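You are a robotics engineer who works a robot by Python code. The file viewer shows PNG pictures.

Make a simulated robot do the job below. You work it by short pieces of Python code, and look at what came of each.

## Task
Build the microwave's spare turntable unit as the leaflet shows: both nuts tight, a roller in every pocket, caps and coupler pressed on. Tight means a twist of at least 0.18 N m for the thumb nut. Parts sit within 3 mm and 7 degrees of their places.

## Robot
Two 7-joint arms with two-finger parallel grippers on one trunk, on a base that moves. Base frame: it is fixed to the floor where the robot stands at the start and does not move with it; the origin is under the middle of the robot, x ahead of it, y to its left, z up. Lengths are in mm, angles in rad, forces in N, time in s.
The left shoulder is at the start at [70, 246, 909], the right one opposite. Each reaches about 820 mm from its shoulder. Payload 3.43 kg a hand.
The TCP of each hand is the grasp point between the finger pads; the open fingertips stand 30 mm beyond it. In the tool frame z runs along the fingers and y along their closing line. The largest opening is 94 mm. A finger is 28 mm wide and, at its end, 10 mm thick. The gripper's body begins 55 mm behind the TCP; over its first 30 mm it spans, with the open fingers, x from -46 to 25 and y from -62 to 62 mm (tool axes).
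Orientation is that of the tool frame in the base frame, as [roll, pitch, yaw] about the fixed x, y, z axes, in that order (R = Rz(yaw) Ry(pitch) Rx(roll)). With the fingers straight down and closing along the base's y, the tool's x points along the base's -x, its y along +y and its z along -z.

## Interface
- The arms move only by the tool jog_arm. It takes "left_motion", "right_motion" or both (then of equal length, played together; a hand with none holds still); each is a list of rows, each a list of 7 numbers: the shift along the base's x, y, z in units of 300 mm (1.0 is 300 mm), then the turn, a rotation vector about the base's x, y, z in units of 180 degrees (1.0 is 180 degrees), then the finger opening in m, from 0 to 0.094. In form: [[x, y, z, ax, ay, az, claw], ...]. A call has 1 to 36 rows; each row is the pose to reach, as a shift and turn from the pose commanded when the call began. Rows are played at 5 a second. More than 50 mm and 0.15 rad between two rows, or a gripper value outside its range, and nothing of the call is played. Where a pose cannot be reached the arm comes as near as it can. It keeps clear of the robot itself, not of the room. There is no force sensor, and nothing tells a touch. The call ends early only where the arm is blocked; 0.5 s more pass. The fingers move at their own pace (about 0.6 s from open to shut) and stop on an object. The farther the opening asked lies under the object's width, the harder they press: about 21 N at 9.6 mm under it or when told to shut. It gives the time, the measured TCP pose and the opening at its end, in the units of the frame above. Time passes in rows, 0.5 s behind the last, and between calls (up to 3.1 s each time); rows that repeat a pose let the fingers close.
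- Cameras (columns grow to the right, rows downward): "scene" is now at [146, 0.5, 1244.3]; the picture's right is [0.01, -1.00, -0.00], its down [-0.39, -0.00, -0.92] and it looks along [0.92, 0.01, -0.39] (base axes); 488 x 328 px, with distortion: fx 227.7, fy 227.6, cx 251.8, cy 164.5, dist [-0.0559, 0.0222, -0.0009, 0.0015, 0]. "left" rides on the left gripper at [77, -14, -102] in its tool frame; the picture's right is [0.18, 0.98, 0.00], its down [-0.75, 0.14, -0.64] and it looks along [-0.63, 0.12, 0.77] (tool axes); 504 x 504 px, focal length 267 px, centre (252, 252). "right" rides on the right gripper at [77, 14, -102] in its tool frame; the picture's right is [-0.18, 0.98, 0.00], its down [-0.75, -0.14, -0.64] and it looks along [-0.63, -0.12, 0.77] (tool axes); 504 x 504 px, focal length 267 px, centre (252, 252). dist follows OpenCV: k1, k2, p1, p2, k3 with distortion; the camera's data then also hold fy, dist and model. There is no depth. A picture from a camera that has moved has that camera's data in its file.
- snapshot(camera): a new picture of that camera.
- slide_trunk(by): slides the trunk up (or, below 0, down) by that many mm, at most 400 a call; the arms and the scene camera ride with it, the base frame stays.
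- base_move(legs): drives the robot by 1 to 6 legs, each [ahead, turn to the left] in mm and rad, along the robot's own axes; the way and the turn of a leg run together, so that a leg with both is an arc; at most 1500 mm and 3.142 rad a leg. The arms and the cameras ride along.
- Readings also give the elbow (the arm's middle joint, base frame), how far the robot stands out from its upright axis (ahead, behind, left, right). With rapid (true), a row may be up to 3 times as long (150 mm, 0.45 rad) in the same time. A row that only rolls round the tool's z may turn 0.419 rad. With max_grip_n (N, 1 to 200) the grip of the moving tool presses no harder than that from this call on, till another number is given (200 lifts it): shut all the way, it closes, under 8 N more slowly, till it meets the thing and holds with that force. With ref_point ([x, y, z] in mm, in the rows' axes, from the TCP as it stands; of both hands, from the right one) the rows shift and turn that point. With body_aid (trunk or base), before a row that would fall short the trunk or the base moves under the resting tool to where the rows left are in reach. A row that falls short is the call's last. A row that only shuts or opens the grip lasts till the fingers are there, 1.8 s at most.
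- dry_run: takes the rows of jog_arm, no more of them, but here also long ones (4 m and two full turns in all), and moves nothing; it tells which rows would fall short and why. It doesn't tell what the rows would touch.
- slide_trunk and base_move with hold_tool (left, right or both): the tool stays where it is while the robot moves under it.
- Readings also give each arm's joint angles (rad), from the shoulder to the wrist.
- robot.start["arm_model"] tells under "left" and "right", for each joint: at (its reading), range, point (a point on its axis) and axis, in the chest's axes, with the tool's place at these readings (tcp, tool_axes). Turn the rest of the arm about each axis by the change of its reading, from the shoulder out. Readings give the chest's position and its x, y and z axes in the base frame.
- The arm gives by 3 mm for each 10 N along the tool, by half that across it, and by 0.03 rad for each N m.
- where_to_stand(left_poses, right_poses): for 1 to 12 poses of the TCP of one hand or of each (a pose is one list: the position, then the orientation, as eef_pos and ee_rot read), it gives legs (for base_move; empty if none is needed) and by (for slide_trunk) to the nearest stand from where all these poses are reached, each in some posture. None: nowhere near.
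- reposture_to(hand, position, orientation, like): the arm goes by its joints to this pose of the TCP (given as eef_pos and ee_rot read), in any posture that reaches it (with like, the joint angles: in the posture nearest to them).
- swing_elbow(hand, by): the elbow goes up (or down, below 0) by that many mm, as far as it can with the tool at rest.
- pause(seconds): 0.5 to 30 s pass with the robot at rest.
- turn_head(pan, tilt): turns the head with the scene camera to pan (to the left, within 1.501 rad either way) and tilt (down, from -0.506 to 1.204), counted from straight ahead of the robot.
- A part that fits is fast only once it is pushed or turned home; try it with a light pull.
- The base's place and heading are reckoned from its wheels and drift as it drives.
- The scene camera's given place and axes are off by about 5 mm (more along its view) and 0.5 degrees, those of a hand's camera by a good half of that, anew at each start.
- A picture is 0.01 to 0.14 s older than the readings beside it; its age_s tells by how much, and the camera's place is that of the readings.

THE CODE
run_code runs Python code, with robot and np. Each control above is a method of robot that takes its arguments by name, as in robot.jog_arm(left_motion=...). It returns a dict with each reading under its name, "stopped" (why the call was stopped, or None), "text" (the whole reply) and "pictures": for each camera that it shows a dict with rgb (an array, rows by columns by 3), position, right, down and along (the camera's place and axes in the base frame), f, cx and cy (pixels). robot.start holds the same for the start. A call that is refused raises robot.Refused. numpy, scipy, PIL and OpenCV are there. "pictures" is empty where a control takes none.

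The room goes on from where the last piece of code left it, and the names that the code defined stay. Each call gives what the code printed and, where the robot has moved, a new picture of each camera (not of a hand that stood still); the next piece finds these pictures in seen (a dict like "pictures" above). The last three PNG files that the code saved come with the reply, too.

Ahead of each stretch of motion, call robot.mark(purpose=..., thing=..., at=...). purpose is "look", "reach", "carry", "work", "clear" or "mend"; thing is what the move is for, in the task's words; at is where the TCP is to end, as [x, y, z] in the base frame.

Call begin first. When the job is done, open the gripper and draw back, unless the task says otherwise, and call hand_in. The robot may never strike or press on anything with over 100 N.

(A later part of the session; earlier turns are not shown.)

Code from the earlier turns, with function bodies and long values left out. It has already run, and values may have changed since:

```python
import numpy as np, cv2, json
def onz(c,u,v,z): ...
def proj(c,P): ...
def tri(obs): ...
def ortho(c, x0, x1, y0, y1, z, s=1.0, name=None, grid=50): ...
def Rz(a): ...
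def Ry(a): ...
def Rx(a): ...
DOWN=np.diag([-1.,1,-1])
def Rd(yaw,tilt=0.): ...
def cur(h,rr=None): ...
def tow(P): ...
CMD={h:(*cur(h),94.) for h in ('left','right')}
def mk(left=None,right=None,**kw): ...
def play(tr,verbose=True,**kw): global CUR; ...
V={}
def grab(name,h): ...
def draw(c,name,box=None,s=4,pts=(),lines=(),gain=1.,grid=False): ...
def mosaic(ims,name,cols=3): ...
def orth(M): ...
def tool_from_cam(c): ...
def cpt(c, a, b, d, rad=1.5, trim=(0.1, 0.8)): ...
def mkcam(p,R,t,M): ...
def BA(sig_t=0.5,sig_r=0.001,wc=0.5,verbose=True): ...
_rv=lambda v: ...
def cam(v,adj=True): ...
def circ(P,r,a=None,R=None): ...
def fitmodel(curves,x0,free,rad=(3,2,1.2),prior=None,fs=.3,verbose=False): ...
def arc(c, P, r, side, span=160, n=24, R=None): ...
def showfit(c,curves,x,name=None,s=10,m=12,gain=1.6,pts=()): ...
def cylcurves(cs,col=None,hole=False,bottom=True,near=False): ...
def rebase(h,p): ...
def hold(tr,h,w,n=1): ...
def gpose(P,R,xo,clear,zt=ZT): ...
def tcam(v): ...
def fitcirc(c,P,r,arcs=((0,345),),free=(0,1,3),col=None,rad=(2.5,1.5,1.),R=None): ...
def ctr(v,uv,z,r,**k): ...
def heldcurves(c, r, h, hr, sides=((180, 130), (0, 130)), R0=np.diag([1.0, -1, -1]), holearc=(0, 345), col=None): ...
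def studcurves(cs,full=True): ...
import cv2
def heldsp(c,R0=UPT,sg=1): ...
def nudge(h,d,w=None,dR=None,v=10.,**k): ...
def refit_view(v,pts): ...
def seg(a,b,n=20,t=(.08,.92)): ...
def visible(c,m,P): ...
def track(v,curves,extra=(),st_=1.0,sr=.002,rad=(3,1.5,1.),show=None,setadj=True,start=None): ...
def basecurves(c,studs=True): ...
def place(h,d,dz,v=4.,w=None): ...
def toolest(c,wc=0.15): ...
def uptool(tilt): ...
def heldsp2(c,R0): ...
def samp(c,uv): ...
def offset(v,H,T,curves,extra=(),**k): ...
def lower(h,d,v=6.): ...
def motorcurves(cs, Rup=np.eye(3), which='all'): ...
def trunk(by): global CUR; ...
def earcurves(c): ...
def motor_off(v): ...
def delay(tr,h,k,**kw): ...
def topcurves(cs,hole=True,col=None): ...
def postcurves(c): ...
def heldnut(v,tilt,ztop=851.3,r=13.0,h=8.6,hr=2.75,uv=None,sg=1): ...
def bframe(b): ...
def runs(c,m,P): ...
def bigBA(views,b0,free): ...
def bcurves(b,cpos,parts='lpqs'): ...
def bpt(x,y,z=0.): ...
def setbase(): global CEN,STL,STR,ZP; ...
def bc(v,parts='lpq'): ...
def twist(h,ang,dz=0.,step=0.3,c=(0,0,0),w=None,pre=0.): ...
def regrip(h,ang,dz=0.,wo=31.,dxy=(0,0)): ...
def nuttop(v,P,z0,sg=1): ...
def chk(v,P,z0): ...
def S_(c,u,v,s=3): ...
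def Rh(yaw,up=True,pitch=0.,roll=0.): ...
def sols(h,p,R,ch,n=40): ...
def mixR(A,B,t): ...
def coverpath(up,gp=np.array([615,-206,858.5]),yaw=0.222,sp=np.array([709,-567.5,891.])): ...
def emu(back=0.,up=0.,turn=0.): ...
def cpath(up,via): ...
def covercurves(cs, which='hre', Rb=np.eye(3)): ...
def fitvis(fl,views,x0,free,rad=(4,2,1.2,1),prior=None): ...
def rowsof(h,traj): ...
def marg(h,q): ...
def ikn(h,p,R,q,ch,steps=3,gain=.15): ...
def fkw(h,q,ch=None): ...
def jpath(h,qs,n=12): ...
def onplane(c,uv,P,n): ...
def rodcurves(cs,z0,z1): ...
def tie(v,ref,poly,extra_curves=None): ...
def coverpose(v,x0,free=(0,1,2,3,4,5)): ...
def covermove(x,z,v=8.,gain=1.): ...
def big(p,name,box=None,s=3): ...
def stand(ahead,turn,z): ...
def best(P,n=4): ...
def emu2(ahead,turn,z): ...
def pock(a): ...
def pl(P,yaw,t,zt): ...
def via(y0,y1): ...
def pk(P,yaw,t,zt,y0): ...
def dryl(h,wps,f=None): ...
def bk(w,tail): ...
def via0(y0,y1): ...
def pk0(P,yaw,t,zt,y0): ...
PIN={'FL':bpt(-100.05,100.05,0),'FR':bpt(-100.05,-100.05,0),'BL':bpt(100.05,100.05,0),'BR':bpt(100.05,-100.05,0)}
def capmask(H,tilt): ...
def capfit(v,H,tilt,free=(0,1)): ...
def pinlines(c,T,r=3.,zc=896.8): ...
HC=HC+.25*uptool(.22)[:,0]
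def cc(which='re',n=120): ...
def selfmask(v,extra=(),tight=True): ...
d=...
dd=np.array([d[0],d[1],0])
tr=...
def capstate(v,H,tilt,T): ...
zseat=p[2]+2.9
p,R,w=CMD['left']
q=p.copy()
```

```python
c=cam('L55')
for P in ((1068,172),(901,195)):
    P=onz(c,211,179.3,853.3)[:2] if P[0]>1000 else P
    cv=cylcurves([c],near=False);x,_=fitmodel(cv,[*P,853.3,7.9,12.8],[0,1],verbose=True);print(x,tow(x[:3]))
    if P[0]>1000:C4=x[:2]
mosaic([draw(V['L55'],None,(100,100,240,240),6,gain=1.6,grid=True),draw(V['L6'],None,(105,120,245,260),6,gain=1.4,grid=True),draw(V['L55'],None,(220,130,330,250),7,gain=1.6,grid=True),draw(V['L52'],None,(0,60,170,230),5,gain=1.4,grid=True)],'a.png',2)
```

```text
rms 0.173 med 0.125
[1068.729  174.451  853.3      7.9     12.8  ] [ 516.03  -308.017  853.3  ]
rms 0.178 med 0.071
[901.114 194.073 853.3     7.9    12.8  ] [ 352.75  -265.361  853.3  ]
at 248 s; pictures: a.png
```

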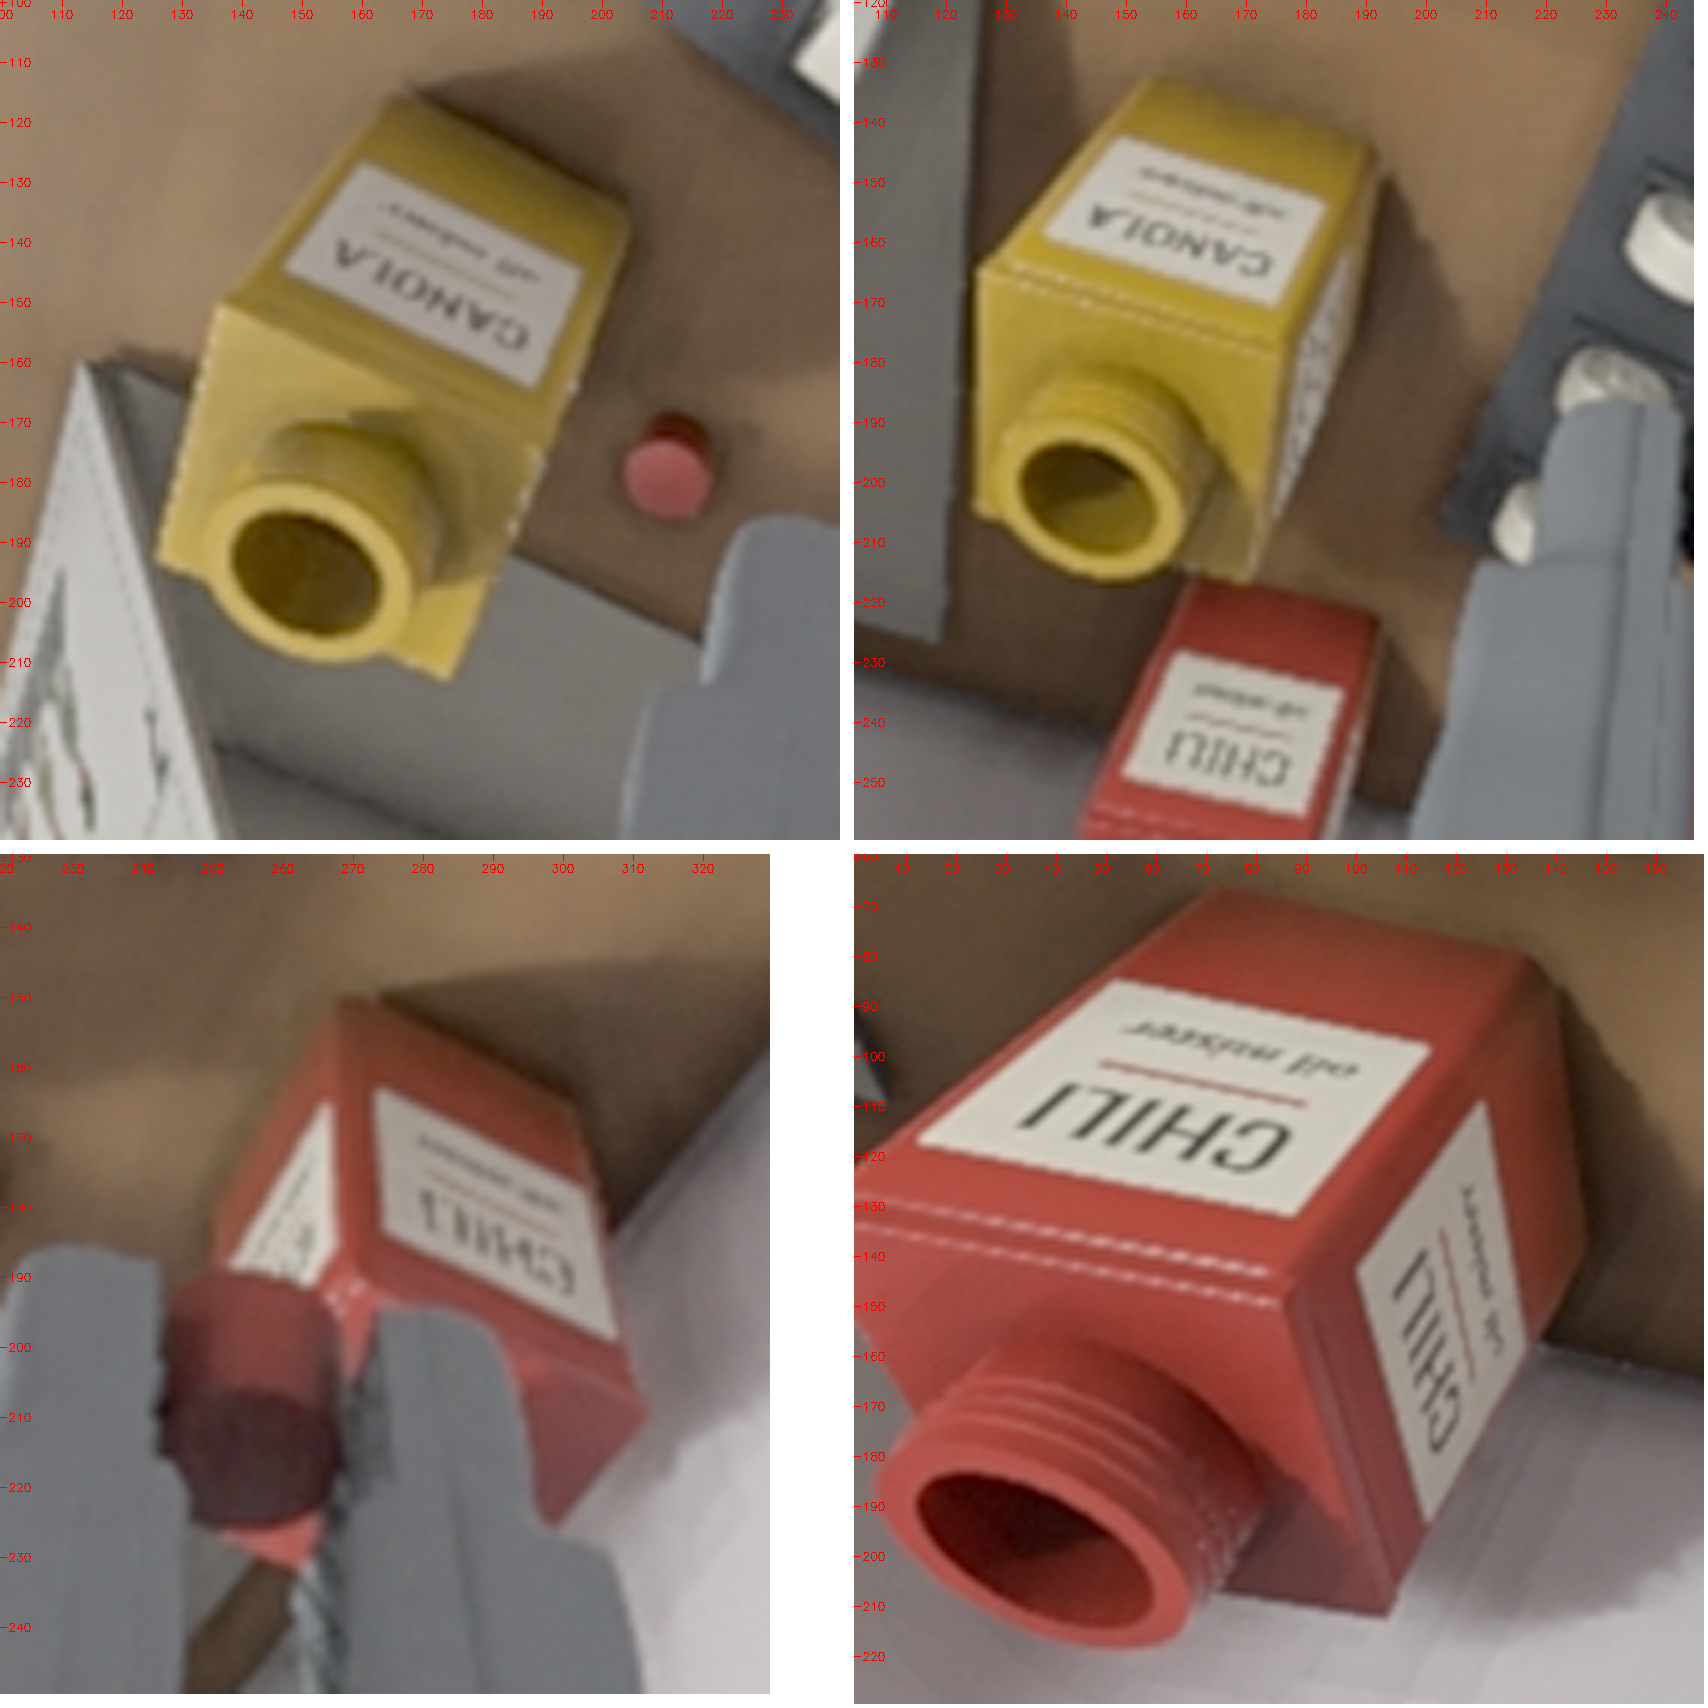

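```python
a,b,e=cam('L55'),cam('L6'),cam('L52')
def T(obs,n): P,r=tri(obs);print(n,P.round(1),tow(P).round(1),r);return P
yn=T([(a,150.7,195.3),(b,144.3,202.6)],'y neck')
T([(a,136.5,151),(b,174.5,179)],'y shoulder front-left');T([(a,126,193),(b,125.5,165)],'y sh front-right');T([(a,174,213),(b,125,206)],'y sh back-right');T([(a,189,174),(b,170,216)],'y sh back-left')
cv=topcurves([a,b]);x,_=fitmodel(cv,[*yn,14,10],range(5),verbose=True);print('yellow neck',x.round(1),tow(x[:3]).round(1));YN=x
cv=topcurves([e,b]);x,_=fitmodel(cv,[*onz(e,36,199,YN[2]),YN[3],YN[4]],range(3),verbose=True);print('red neck',x.round(1),tow(x[:3]).round(1));RN=x
print('foot',[tow(onz(a,*uv,843)).round(1) for uv in ((119,161),(130,166),(187,192),(216,206))],'board corner',tow(onz(a,113,160.5,843)).round(1))
mosaic([draw(V['R46'],None,(0,200,170,340),5.5,gain=1.4),draw(V['L51'],None,(0,40,140,190),5.2,gain=1.4),draw(V['S9'],None,(380,230,488,328),8,gain=1.2),draw(V['S0'],None,(140,50,260,200),5.2,gain=1.2)],'a.png',2)
draw(V['L55'],'b.png',(0,140,200,340),5,gain=1.5,grid=True)
```

```text
y neck [1019.7  183.3  945.8] [ 468.7 -292.4  945.8] [0.2, 0.2]
y shoulder front-left [994.9 200.2 926.9] [ 446.5 -272.2  926.9] [0.12, 0.12]
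y sh front-right [1001.7  157.4  928. ] [ 447.3 -315.6  928. ] [0.1, 0.1]
y sh back-right [1045.4  165.2  929.4] [ 491.7 -313.9  929.4] [0.2, 0.2]
y sh back-left [1037.7  208.4  927.1] [ 490.  -270.1  927.1] [0.22, 0.22]
rms 0.119 med 0.062
yellow neck [1020.   183.1  946.1   13.9   10.3] [ 468.9 -292.7  946.1]
rms 0.226 med 0.133
red neck [1127.6  221.3  945.    13.9   10.3] [ 580.8 -269.8  945. ]
foot [array([ 415.7, -345.7,  843. ]), array([ 428.2, -345.6,  843. ]), array([ 498.2, -345.1,  843. ]), array([ 538.4, -345.9,  843. ])] board corner [ 409.6 -348.6  843. ]
at 248 s; pictures: a.png, b.png
```

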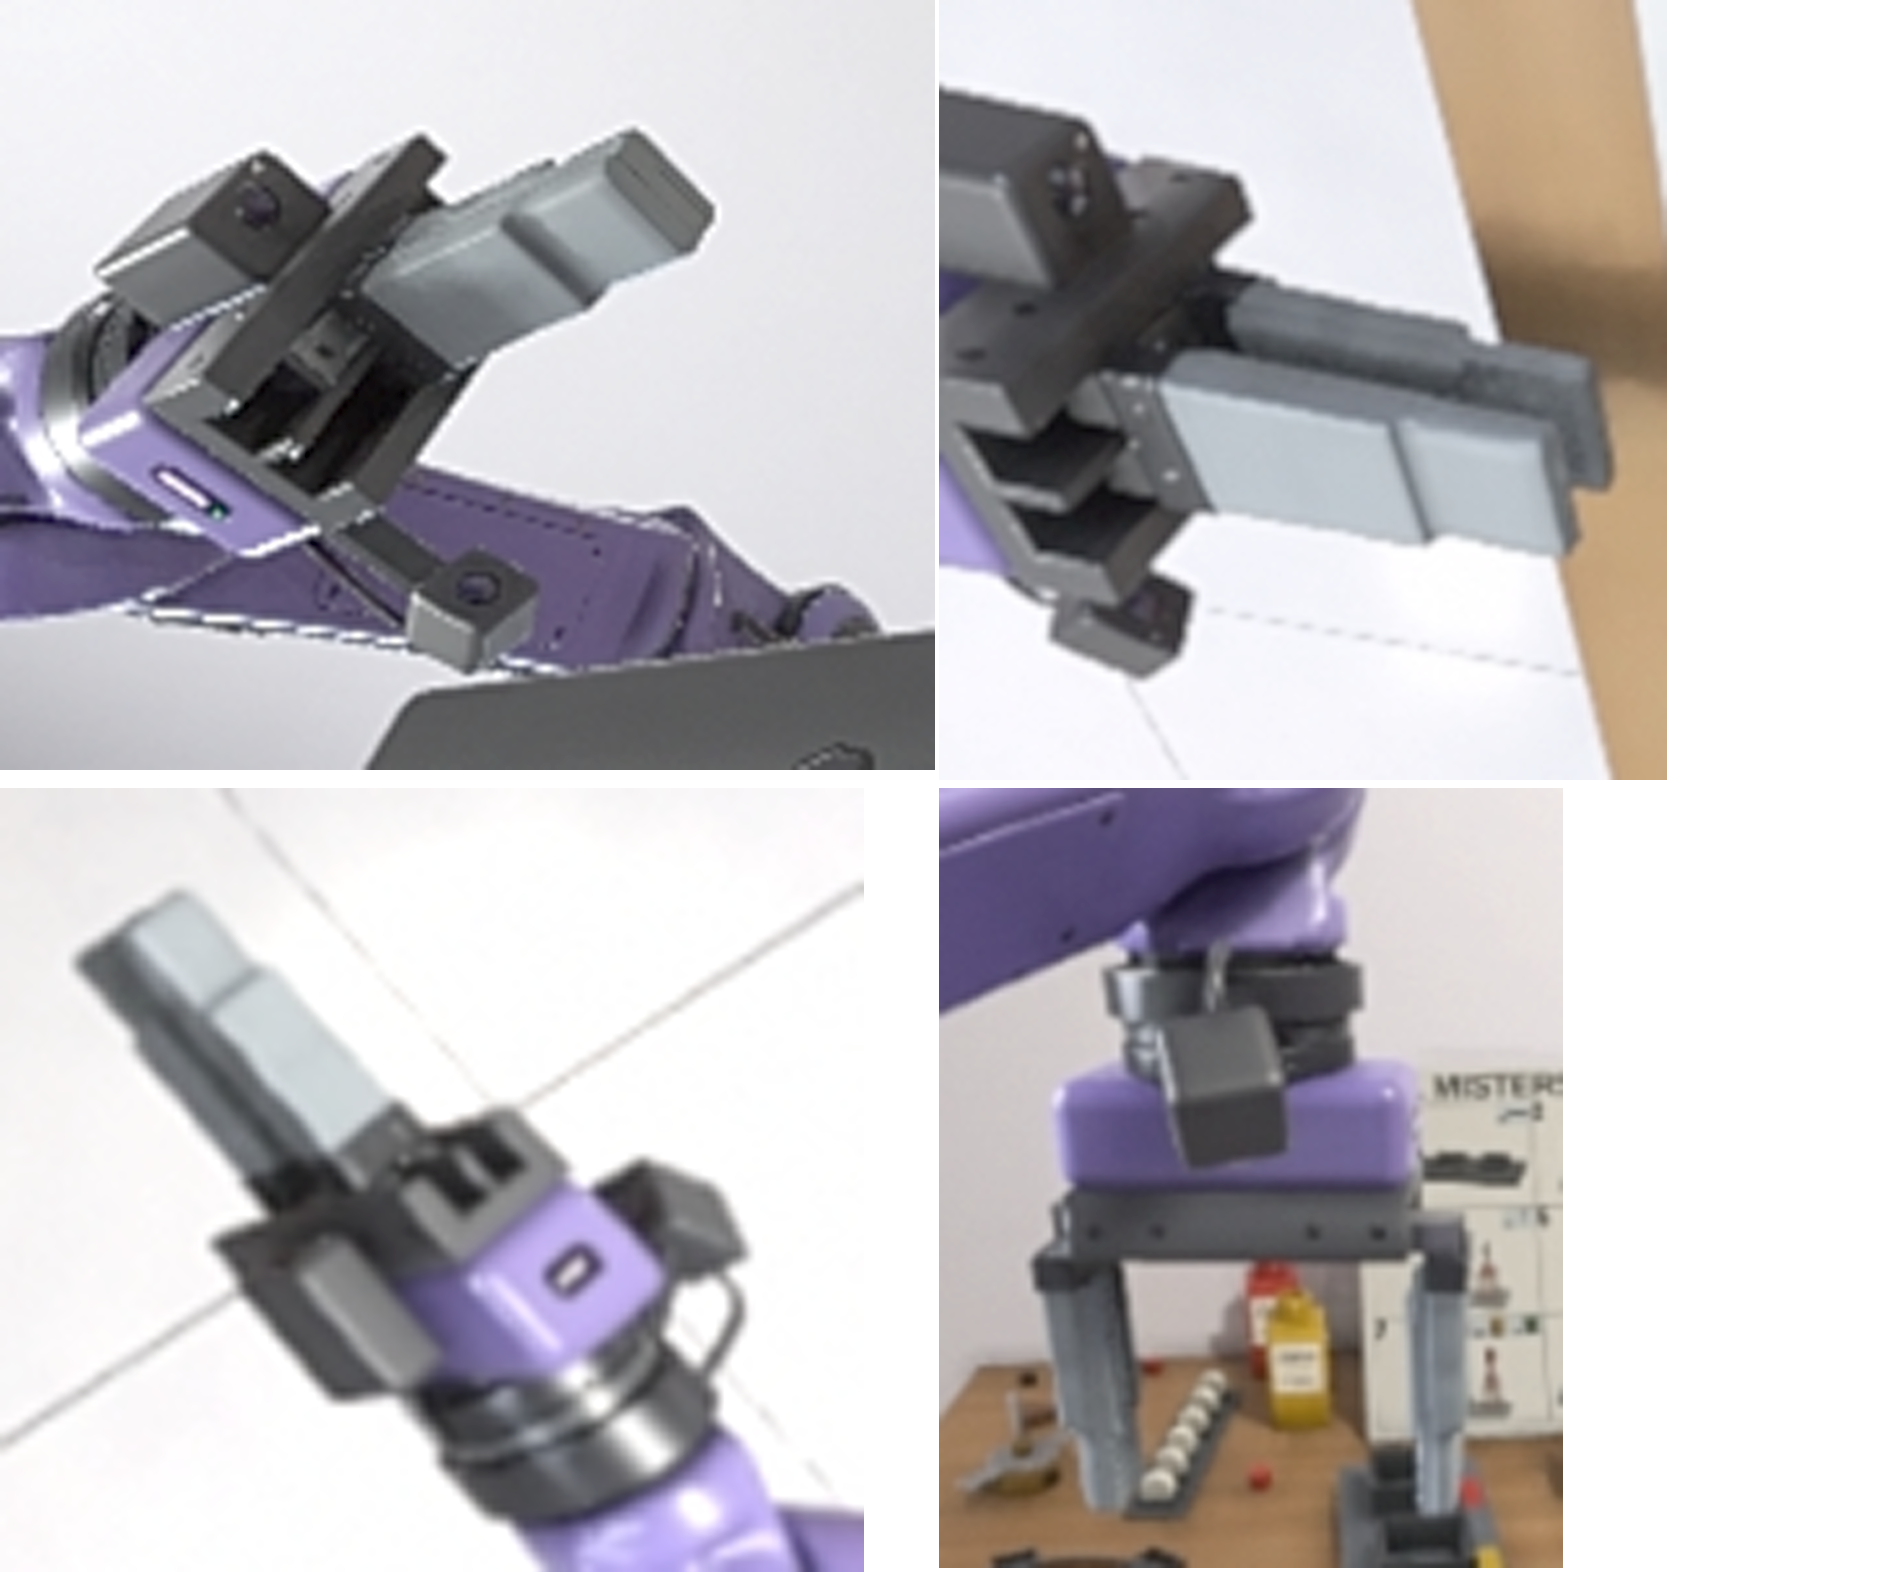

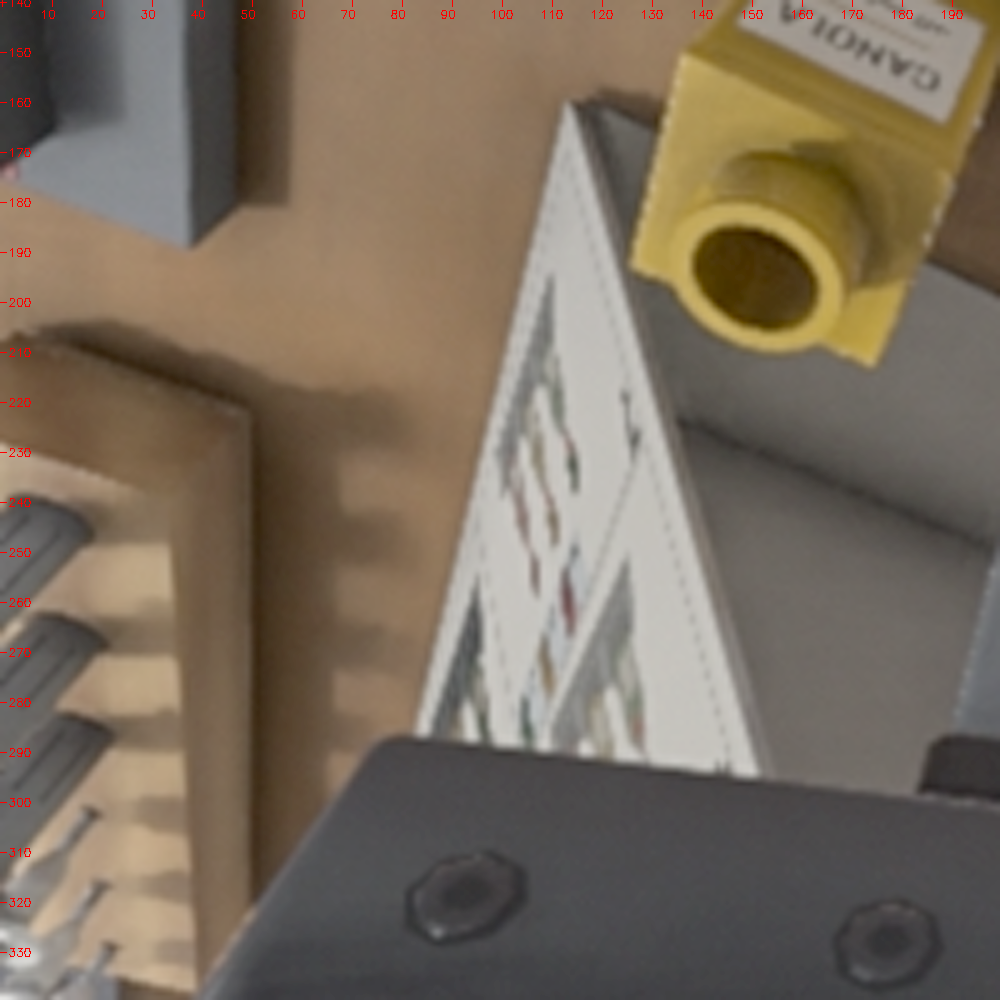

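```python
ew=np.array([-np.sin(.139),np.cos(.139),0]);eu=np.array([np.cos(.139),np.sin(.139),0]);O=np.array([515,408,0.])
for uv in ((113,160.5),(130,221),(151,294)): print(tow(onplane(a,uv,O-348*ew,ew)).round(1))
print('top-left',tow(onplane(V['S9'],(72,124),O-348*ew,ew)).round(1),tow(onplane(V['S5'],(335,88),O-348*ew,ew)).round(1))
def boxes(w,h='left'):
    B=[]
    for s in (-1,1):
        for y0,y1,z0,z1,xh in ((0,10.5,3,30,14),(0,15,-45,3,14.5),(0,17,-55,-45,15)): B.append(((-xh,xh),tuple(sorted((s*(w/2+y0),s*(w/2+y1)))),(z0,z1)))
    B+=[((-25,25),(-47,47),(-74,-55)),((-28,28),(-49,49),(-108,-74)),((-50,-25),(-16,16),(-104,-66))]
    return B
def boxedges(b):
    C=np.array([[x,y,z] for x in b[0] for y in b[1] for z in b[2]],float)
    return [C[[i,j]] for i in range(8) for j in range(i+1,8) if bin(i^j).count('1')==1]
def over(c,p,R,w,box,s,h):
    L=[proj(c,p+E@R.T) for b in boxes(w)[-3:] for E in boxedges(b)]+[proj(c,p+circ([0,0,z],r)@R.T) for z,r in ((-112,34),(-140,37))]
    cp=np.array([78,-14 if h=='left' else 14,-101.]);im=draw(c,None,box,s,gain=1.4,pts=[proj(c,p+np.array([cp,cp])@R.T)])
    for uv in L: cv2.polylines(im,[(((uv-box[:2]+.5)*s-.5)*16).round().astype(np.int32)],False,(0,255,0),1,cv2.LINE_AA,4)
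    return im
pl_,Rl_=toolest(V['L51']);pr_,Rr_=toolest(V['R46']);pr2,Rr2=toolest(V['R47']);st=robot.start
mosaic([over(cam('R46'),pl_,Rl_,0,(0,200,170,340),5.5,'left'),over(cam('L51'),pr_,Rr_,16,(0,40,140,190),5.2,'right'),over(V['S9'],pr2,Rr2,16,(380,230,488,328),8,'right'),over(V['S0'],*cur('left',st),94,(140,50,260,200),5.2,'left')],'a.png',2)
```

```text
[ 409.8 -348.   843.8]
[ 456.9 -348.   926.1]
[ 499.1 -348.   998.8]
top-left [ 574.3 -348.  1098.8] [ 565.4 -348.  1105.1]
at 248 s; pictures: a.png
```

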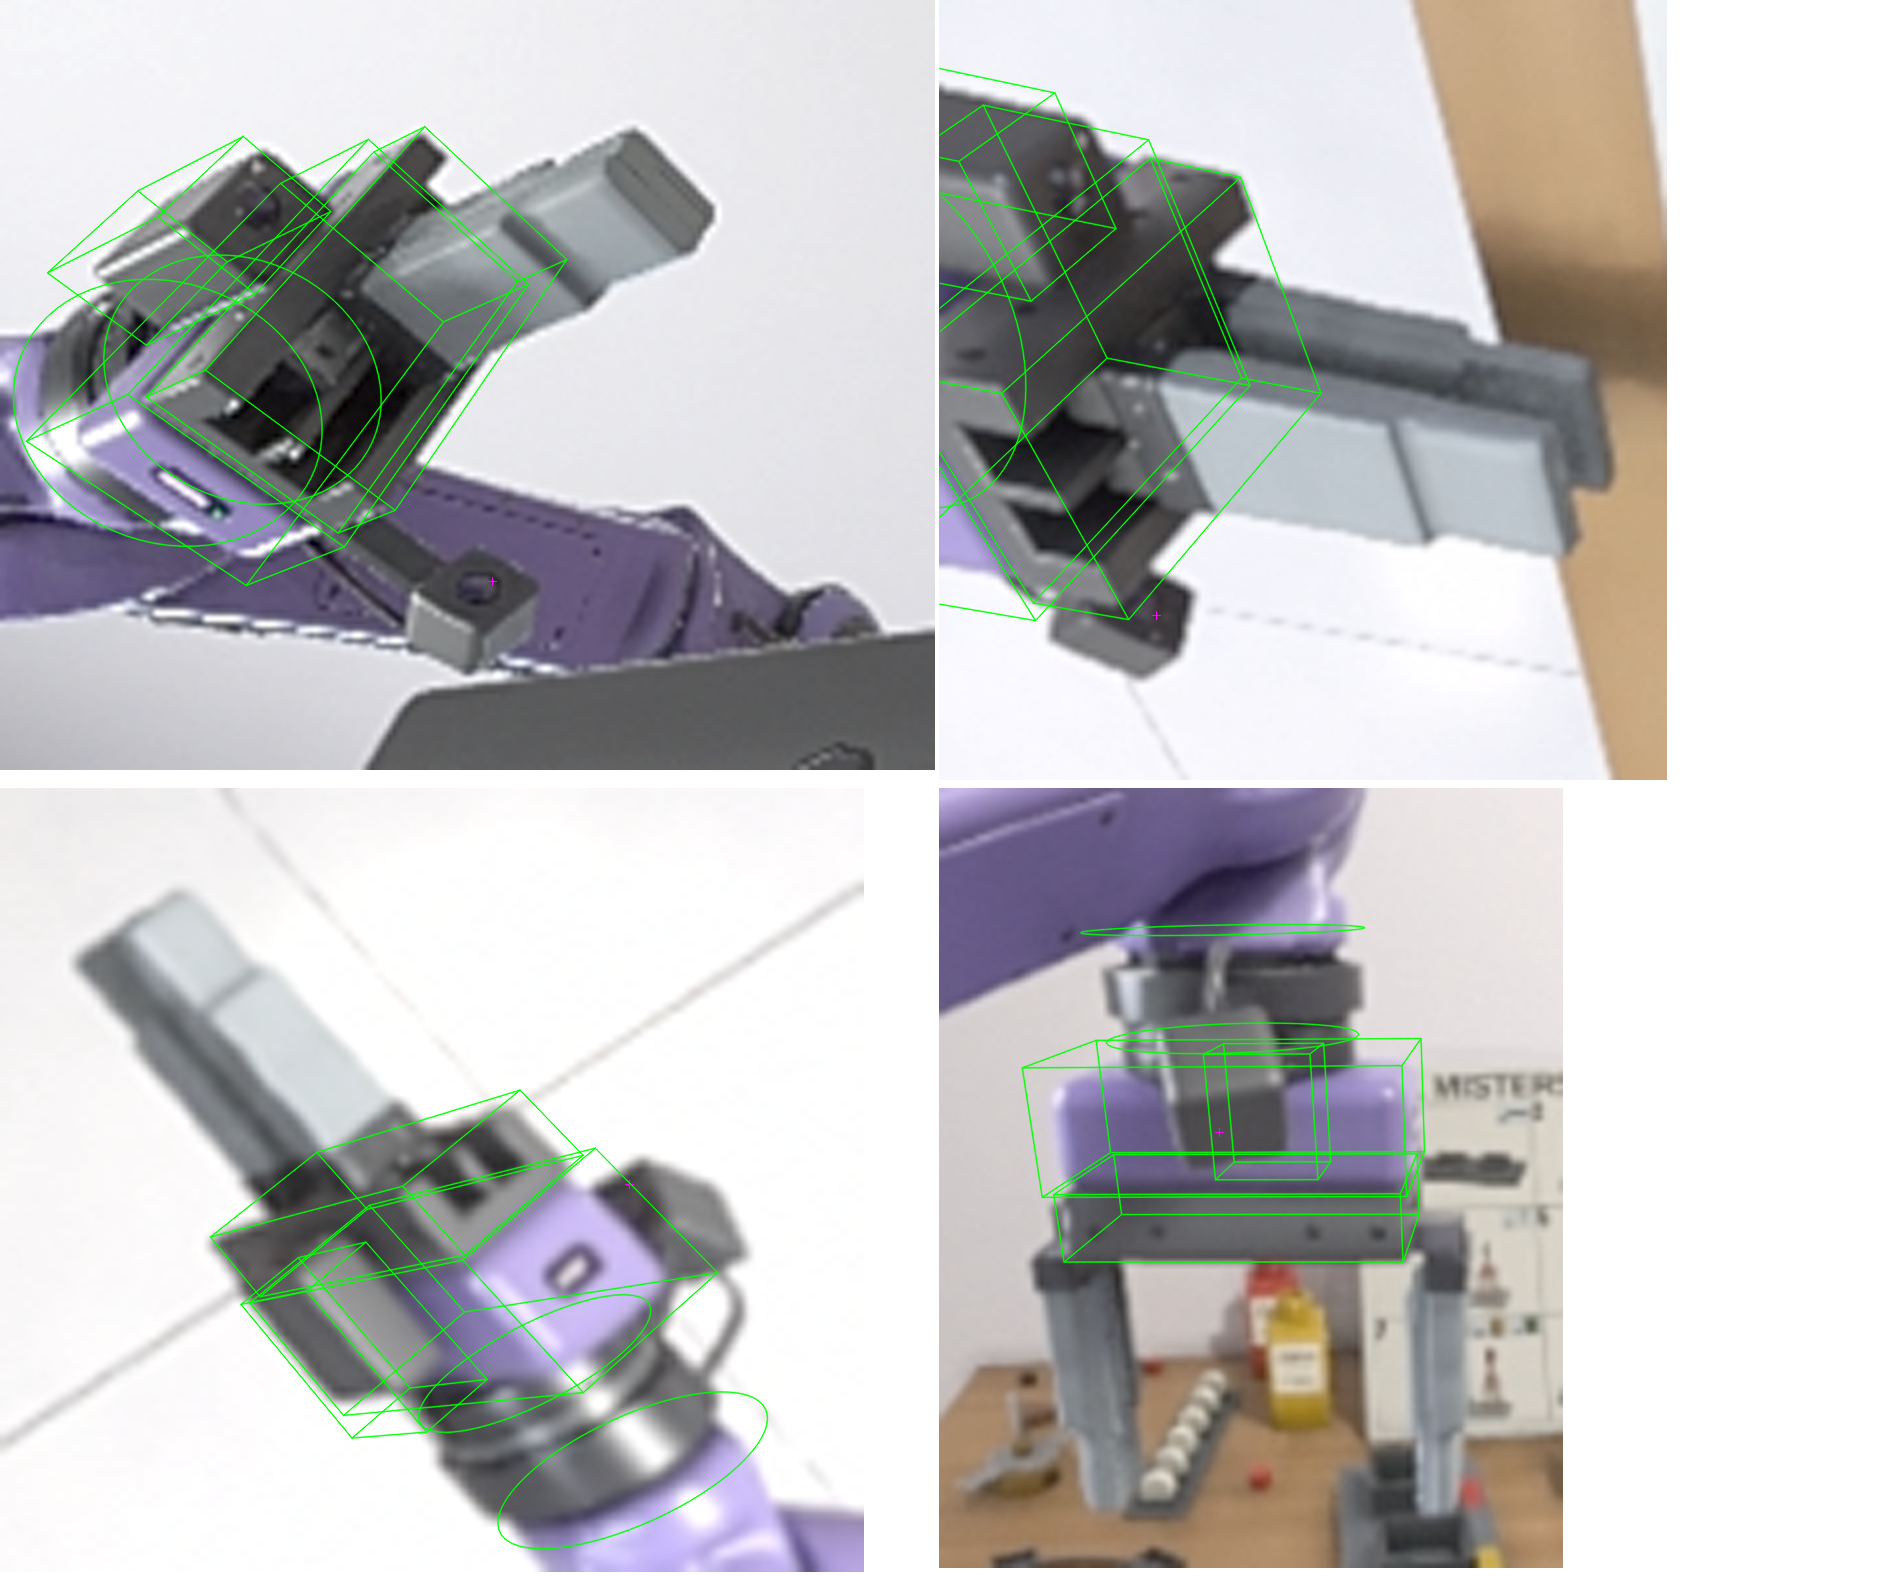

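```python
from scipy.spatial import ConvexHull
def boxpts(b,st=3.):
    g=[np.linspace(lo,hi,max(2,int((hi-lo)/st)+1)) for lo,hi in b];P=np.stack(np.meshgrid(*g,indexing='ij'),-1).reshape(-1,3)
    on=np.zeros(len(P),bool)
    for k in range(3): on|=(P[:,k]==b[k][0])|(P[:,k]==b[k][1])
    return P[on]
def handpts(w,h='left',hull=False):
    G={}
    G['finger']=np.vstack([boxpts(((-xh,xh),tuple(sorted((s*(w/2+y0),s*(w/2+y1)))),(z0,z1)),4) for s in(-1,1) for y0,y1,z0,z1,xh in ((0,10.5,3,30,14),(0,15,-45,3,14.5),(0,17,-55,-45,15))])
    G['body']=boxpts(((-25,25),(-46.5,46.5),(-104,-55)),4)
    G['box']=boxpts(((-46,-25),(-15,15),(-103,-64)),4)
    if hull: G['hull']=np.vstack([seg([-25,s*46.5,z0],[-46,s*15,z1],12,(0,1)) for s in(-1,1) for z0,z1 in((-55,-64),(-70,-75),(-85,-85),(-104,-103))]+[seg([-25,y,-55],[-46,y/3,-64],8,(0,1)) for y in(-30,-15,0,15,30)])
    G['wrist']=np.vstack([circ([0,0,z],r,np.linspace(0,6.28,30)) for z,r in((-106,33),(-120,35),(-135,36),(-150,42),(-170,50),(-190,55),(-210,52),(-230,45))])
    sg=-1 if h=='left' else 1
    G['cam']=np.vstack([boxpts(((64,105),(sg*15-17,sg*15+17),(-130,-90)),6),seg([25,0,-78],[70,sg*12,-100],10,(0,1))])
    return G
def sdbox(Q,c,hx,z1,yaw=0.):
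    q=(Q[:,:2]-c)@Rz(yaw)[:2,:2];d=np.c_[np.abs(q)-hx,Q[:,2]-z1];return np.linalg.norm(np.maximum(d,0),axis=1)+np.minimum(d.max(1),0)
def sdcyl(Q,c,r,z1):
    d=np.c_[np.linalg.norm(Q[:,:2]-c,axis=1)-r,Q[:,2]-z1];return np.linalg.norm(np.maximum(d,0),axis=1)+np.minimum(d.max(1),0)
YB=np.array([468.9,-292.8]);RB=np.array([580.8,-269.8])
def obst(P,yb=YB):
    Q=np.c_[(P-O)@eu,(P-O)@ew,P[:,2]];o={}
    o['yel']=np.minimum(sdbox(Q,yb,23,928.5),sdcyl(Q,yb,15,946.5));o['red']=np.minimum(sdbox(Q,RB,23,928.5,.04),sdcyl(Q,RB,15,946.5))
    t=np.array([.5,.866]);n=np.array([.866,-.5]);r=Q[:,[0,2]]-[409.8,843.8];d=np.c_[np.abs(r@n-2)-3,np.abs(r@t-152)-155,Q[:,1]+345.5];o['leaf']=np.linalg.norm(np.maximum(d,0),axis=1)+np.minimum(d.max(1),0)
    o['wall']=626-Q[:,0]
    return o
def clearance(p,R,G,yb=YB):
    best_=(1e9,)
    for g,P in G.items():
        for k,d in obst(p+P@R.T,yb).items():
            if d.min()<best_[0]: best_=(round(float(d.min()),1),g,k)
    return best_
G=handpts(26);res=[]
for yaw in np.radians(np.arange(-180,180,6)):
    for t in np.arange(-.5,.51,.1):
        for xo in (-8,-4,0,4,8):
            R=Rd(yaw,t);p=gpose(C4,R,xo,0,840.3);tipz=(p+R@[xo,0,30])[2];p[2]+=max(1.5,845.3-tipz)
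            if (p+R@[xo,0,30])[2]>847.4: continue
            res.append((clearance(p,R,G),round(yaw,2),round(t,2),xo))
res.sort(key=lambda r:-r[0][0])
for r_ in res[:25]: print(r_)
```

```text
((1.7, 'body', 'red'), np.float64(-2.3), np.float64(0.1), -8)
((0.3, 'wrist', 'leaf'), np.float64(0.31), np.float64(-0.0), 0)
((0.2, 'wrist', 'leaf'), np.float64(0.1), np.float64(-0.1), 0)
((-0.2, 'wrist', 'leaf'), np.float64(-2.41), np.float64(0.1), -4)
((-0.3, 'wrist', 'leaf'), np.float64(0.42), np.float64(-0.1), -4)
((-0.6, 'wrist', 'leaf'), np.float64(-2.62), np.float64(-0.0), -8)
((-0.7, 'wrist', 'leaf'), np.float64(-2.41), np.float64(0.1), -8)
((-0.8, 'cam', 'wall'), np.float64(-2.51), np.float64(0.1), -4)
((-0.8, 'wrist', 'leaf'), np.float64(0.21), np.float64(-0.1), -4)
((-0.9, 'wrist', 'leaf'), np.float64(0.21), np.float64(-0.2), 0)
((-0.9, 'wrist', 'leaf'), np.float64(0.31), np.float64(-0.1), 0)
((-1.1, 'body', 'yel'), np.float64(-2.3), np.float64(0.1), -4)
((-1.1, 'body', 'red'), np.float64(-0.1), np.float64(-0.1), 0)
((-1.3, 'finger', 'yel'), np.float64(-2.62), np.float64(0.1), 4)
((-1.3, 'finger', 'yel'), np.float64(-2.41), np.float64(0.1), 0)
((-1.3, 'body', 'leaf'), np.float64(-0.42), np.float64(0.1), 8)
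((-1.3, 'wrist', 'leaf'), np.float64(0.31), np.float64(-0.2), -4)
((-1.4, 'body', 'yel'), np.float64(-2.41), np.float64(-0.0), -8)
((-1.4, 'body', 'leaf'), np.float64(-0.52), np.float64(0.1), 8)
((-1.4, 'body', 'leaf'), np.float64(-0.42), np.float64(0.1), 4)
((-1.4, 'body', 'leaf'), np.float64(-0.31), np.float64(-0.1), 0)
((-1.4, 'wrist', 'leaf'), np.float64(0.42), np.float64(-0.0), 8)
((-1.5, 'body', 'yel'), np.float64(-2.51), np.float64(-0.0), -4)
((-1.5, 'finger', 'yel'), np.float64(-2.3), np.float64(0.2), 0)
((-1.5, 'body', 'yel'), np.float64(-2.2), np.float64(0.1), -8)
at 248 s; pictures: none, as the robot has not moved
```

```python
from scipy.optimize import minimize
def gp(x,w=24):
    yaw,t,ro,xo=x;R=Rz(yaw)@Rx(ro)@Ry(-t)@DOWN
    tip=np.array([*C4,0.])+[0,0,846.0];p=tip-R@[xo,0,30]
    low=min((p+R@[a_,b_,30])[2] for a_ in(-14,14) for b_ in(-w/2-10,w/2+10));p[2]+=max(0,841.8-low)
    return p,R,(p+R@[xo,0,30])[2]
def allc(p,R,G,yb=YB):
    return sorted([(round(float(d.min()),1),g,k) for g,P in G.items() for k,d in obst(p+P@R.T,yb).items()])[:6]
for hull in (False,True):
    G=handpts(24,hull=hull)
    for nm,yb,x0s,rmax in (('lean',YB,([.14,0,-.15,0],[.3,0,-.1,0],[-2.3,.1,.05,-8],[-.4,.1,-.1,4],[-2.6,.1,.1,-4]),.2),('moved 30',YB-[30,0],([-1.3,.25,0,0],[-1.,.2,0,0]),0),('moved 40',YB-[40,0],([-1.3,.25,0,0],[-1.,.2,0,0]),0),('moved 35,20',YB-[35,-20],([-1.3,.25,0,0],[-1.,.2,0,0]),0),('moved 35,-15',YB-[37,15],([-1.3,.25,0,0],[-1.,.2,0,0]),0)):
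        o=[]
        for x0 in x0s:
            cl=lambda z:[z[0],np.clip(z[1],-.35,.35),np.clip(z[2],-rmax,rmax),np.clip(z[3]*40,-7,7)]
            def f(z): p,R,zt=gp(cl(z));return -clearance(p,R,G,yb)[0]+3*max(0,zt-847)
            z0=np.array(x0,float)/[1,1,1,40];r_=minimize(f,z0,method='Nelder-Mead',options=dict(initial_simplex=np.vstack([z0,z0+.1*np.eye(4)]),maxfev=150));o.append((r_.fun,cl(r_.x)))
        o.sort(key=lambda t:t[0]);x=o[0][1];p,R,zt=gp(x);print(hull,nm,np.round(x,2),round(zt,1),allc(p,R,G,yb))
```

```text
False lean [ 0.06 -0.02 -0.1   4.74] 846.0 [(5.4, 'body', 'leaf'), (5.4, 'box', 'red'), (5.6, 'wrist', 'leaf'), (5.7, 'body', 'red'), (6.4, 'body', 'yel'), (13.8, 'cam', 'yel')]
False moved 30 [-1.01  0.09  0.    4.55] 846.0 [(0.5, 'body', 'leaf'), (0.6, 'body', 'yel'), (2.2, 'wrist', 'leaf'), (2.8, 'body', 'red'), (15.8, 'finger', 'red'), (17.0, 'box', 'leaf')]
False moved 40 [-0.91  0.23  0.    7.  ] 846.0 [(5.1, 'body', 'yel'), (5.2, 'body', 'red'), (7.1, 'body', 'leaf'), (15.8, 'finger', 'red'), (17.4, 'box', 'leaf'), (25.6, 'finger', 'yel')]
False moved 35,20 [-0.92  0.16  0.    3.17] 846.0 [(4.0, 'body', 'red'), (4.3, 'body', 'yel'), (5.3, 'body', 'leaf'), (12.4, 'cam', 'yel'), (15.4, 'finger', 'red'), (17.7, 'box', 'leaf')]
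False moved 35,-15 [-1.11  0.35  0.   -0.54] 846.8 [(4.2, 'body', 'red'), (4.2, 'body', 'yel'), (18.0, 'finger', 'red'), (21.7, 'finger', 'yel'), (28.7, 'body', 'leaf'), (31.8, 'box', 'leaf')]
True lean [ 0.1   0.   -0.09  3.77] 846.0 [(3.8, 'body', 'yel'), (3.8, 'hull', 'red'), (3.9, 'body', 'leaf'), (6.0, 'wrist', 'leaf'), (6.2, 'box', 'red'), (10.3, 'body', 'red')]
True moved 30 [-1.04  0.09  0.    5.48] 846.0 [(0.7, 'body', 'yel'), (0.7, 'hull', 'leaf'), (1.2, 'body', 'leaf'), (2.7, 'body', 'red'), (3.4, 'wrist', 'leaf'), (16.0, 'finger', 'red')]
True moved 40 [-0.91  0.23  0.    7.  ] 846.0 [(5.1, 'body', 'yel'), (5.2, 'body', 'red'), (7.1, 'body', 'leaf'), (7.1, 'hull', 'leaf'), (7.7, 'hull', 'red'), (15.8, 'finger', 'red')]
True moved 35,20 [-0.92  0.16  0.    3.17] 846.0 [(4.0, 'body', 'red'), (4.3, 'body', 'yel'), (5.3, 'body', 'leaf'), (6.1, 'hull', 'leaf'), (7.4, 'hull', 'red'), (12.4, 'cam', 'yel')]
True moved 35,-15 [-1.11  0.35  0.   -0.54] 846.8 [(4.2, 'body', 'red'), (4.2, 'body', 'yel'), (6.5, 'hull', 'red'), (16.4, 'hull', 'yel'), (18.0, 'finger', 'red'), (21.7, 'finger', 'yel')]
at 248 s; pictures: none, as the robot has not moved
```

```python
def gp(x):
    yaw,t,ro,xo,off=x;R=Rz(yaw)@Rx(ro)@Ry(-t)@DOWN;w=24+2*abs(off)
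    tip=np.array([*C4,846.8]);p=tip-R@[xo,-off,30]
    low=min((p+R@[a_,b_,30])[2] for a_ in(-14,14) for b_ in(-w/2-10,w/2+10));p[2]+=max(0,842-low)
    return p,R,max((p+R@[xo,-off,30])[2],(p+R@[xo,0,30])[2]),w
GH={}
def Gw(w,hull):
    k=(round(w/2)*2,hull)
    if k not in GH: GH[k]=handpts(k[0],hull=hull)
    return GH[k]
def minc(p,R,G,yb=YB):
    P=np.vstack(list(G.values()));return min(d.min() for d in obst(p+P@R.T,yb).values())
for hull in (False,True):
  for rmax,omax in ((0,12),(0,20),(0,30),(.12,12),(.12,25)):
    o=[]
    for x0 in ([.14,0,0,4,10],[.3,.1,0,7,20],[.0,.05,-.05,6,20],[.45,.1,0,6,25]):
        cl=lambda z:[z[0],np.clip(z[1],-.35,.35),np.clip(z[2],-rmax,rmax),np.clip(z[3]*40,-8,8),np.clip(z[4]*80,0,omax)]
        def f(z): p,R,zt,w=gp(cl(z));return -minc(p,R,Gw(w,hull))+3*max(0,zt-847)
        z0=np.array(x0,float)/[1,1,1,40,80];r_=minimize(f,z0,method='Nelder-Mead',options=dict(initial_simplex=np.vstack([z0,z0-.07*np.eye(5)]),maxfev=200));o.append((r_.fun,cl(r_.x)))
    o.sort(key=lambda t:t[0]);x=o[0][1];p,R,zt,w=gp(x);print(hull,rmax,omax,np.round(x,2),round(zt,1),allc(p,R,Gw(w,hull)))
```

```text
False 0 12 [-0.11  0.    0.   -3.23 12.  ] 846.8 [(3.2, 'body', 'yel'), (3.2, 'finger', 'yel'), (3.2, 'wrist', 'leaf'), (7.1, 'body', 'leaf'), (7.1, 'body', 'red'), (10.9, 'cam', 'yel')]
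False 0 20 [ 0.33 -0.11  0.   -7.4  20.  ] 846.8 [(5.9, 'body', 'yel'), (5.9, 'box', 'red'), (6.0, 'wrist', 'leaf'), (8.8, 'finger', 'yel'), (10.8, 'body', 'leaf'), (14.2, 'cam', 'yel')]
False 0 30 [ 0.38 -0.11  0.   -6.04 30.  ] 846.8 [(5.3, 'body', 'yel'), (6.5, 'box', 'red'), (11.5, 'finger', 'yel'), (13.6, 'cam', 'yel'), (16.7, 'wrist', 'leaf'), (17.1, 'body', 'red')]
False 0.12 12 [ 0.01  0.03 -0.02  7.39 12.  ] 846.8 [(4.4, 'body', 'red'), (4.4, 'body', 'yel'), (4.4, 'box', 'red'), (4.4, 'wrist', 'leaf'), (8.2, 'body', 'leaf'), (12.6, 'cam', 'yel')]
False 0.12 25 [ 0.04  0.03 -0.06  8.    4.53] 846.8 [(5.0, 'body', 'yel'), (5.0, 'wrist', 'leaf'), (5.4, 'body', 'leaf'), (5.5, 'body', 'red'), (6.5, 'box', 'red'), (12.3, 'cam', 'yel')]
True 0 12 [-0.11  0.    0.   -3.23 12.  ] 846.8 [(3.2, 'body', 'yel'), (3.2, 'finger', 'yel'), (3.2, 'wrist', 'leaf'), (6.5, 'hull', 'red'), (7.1, 'body', 'leaf'), (7.1, 'body', 'red')]
True 0 20 [ 0.33 -0.11  0.   -7.38 20.  ] 846.8 [(5.9, 'body', 'yel'), (5.9, 'box', 'red'), (5.9, 'wrist', 'leaf'), (6.1, 'hull', 'red'), (8.9, 'finger', 'yel'), (10.7, 'body', 'leaf')]
True 0 30 [ 0.32 -0.11  0.   -7.33 30.  ] 846.8 [(5.9, 'body', 'yel'), (5.9, 'box', 'red'), (5.9, 'hull', 'red'), (9.5, 'finger', 'yel'), (14.6, 'cam', 'yel'), (15.7, 'wrist', 'leaf')]
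True 0.12 12 [ 0.1   0.02 -0.02  4.35 12.  ] 846.8 [(3.6, 'body', 'yel'), (3.6, 'box', 'red'), (3.6, 'hull', 'red'), (3.6, 'wrist', 'leaf'), (7.0, 'body', 'leaf'), (10.8, 'body', 'red')]
True 0.12 25 [ 0.55 -0.06  0.01  1.7  20.12] 847.0 [(4.4, 'body', 'yel'), (4.8, 'finger', 'yel'), (5.5, 'box', 'red'), (6.0, 'hull', 'red'), (8.5, 'wrist', 'leaf'), (10.2, 'cam', 'leaf')]
at 248 s; pictures: none, as the robot has not moved
```

```python
mosaic([ortho(cam(k),820,1090,210,320,845,3.6,grid=20) for k in ('L6','L24','L55','L2')],'a.png',4)
mosaic([draw(V['L52'],None,(130,0,245,75),8,gain=1.6,grid=True),draw(V['L53'],None,(40,0,215,95),5.3,gain=1.6,grid=True),draw(V['L55'],None,(150,15,285,135),6.5,gain=1.6,grid=True),draw(V['L18'],None,(0,150,130,290),5.6,gain=1.6,grid=True)],'b.png',2)
```

```text
at 248 s; pictures: a.png, b.png
```

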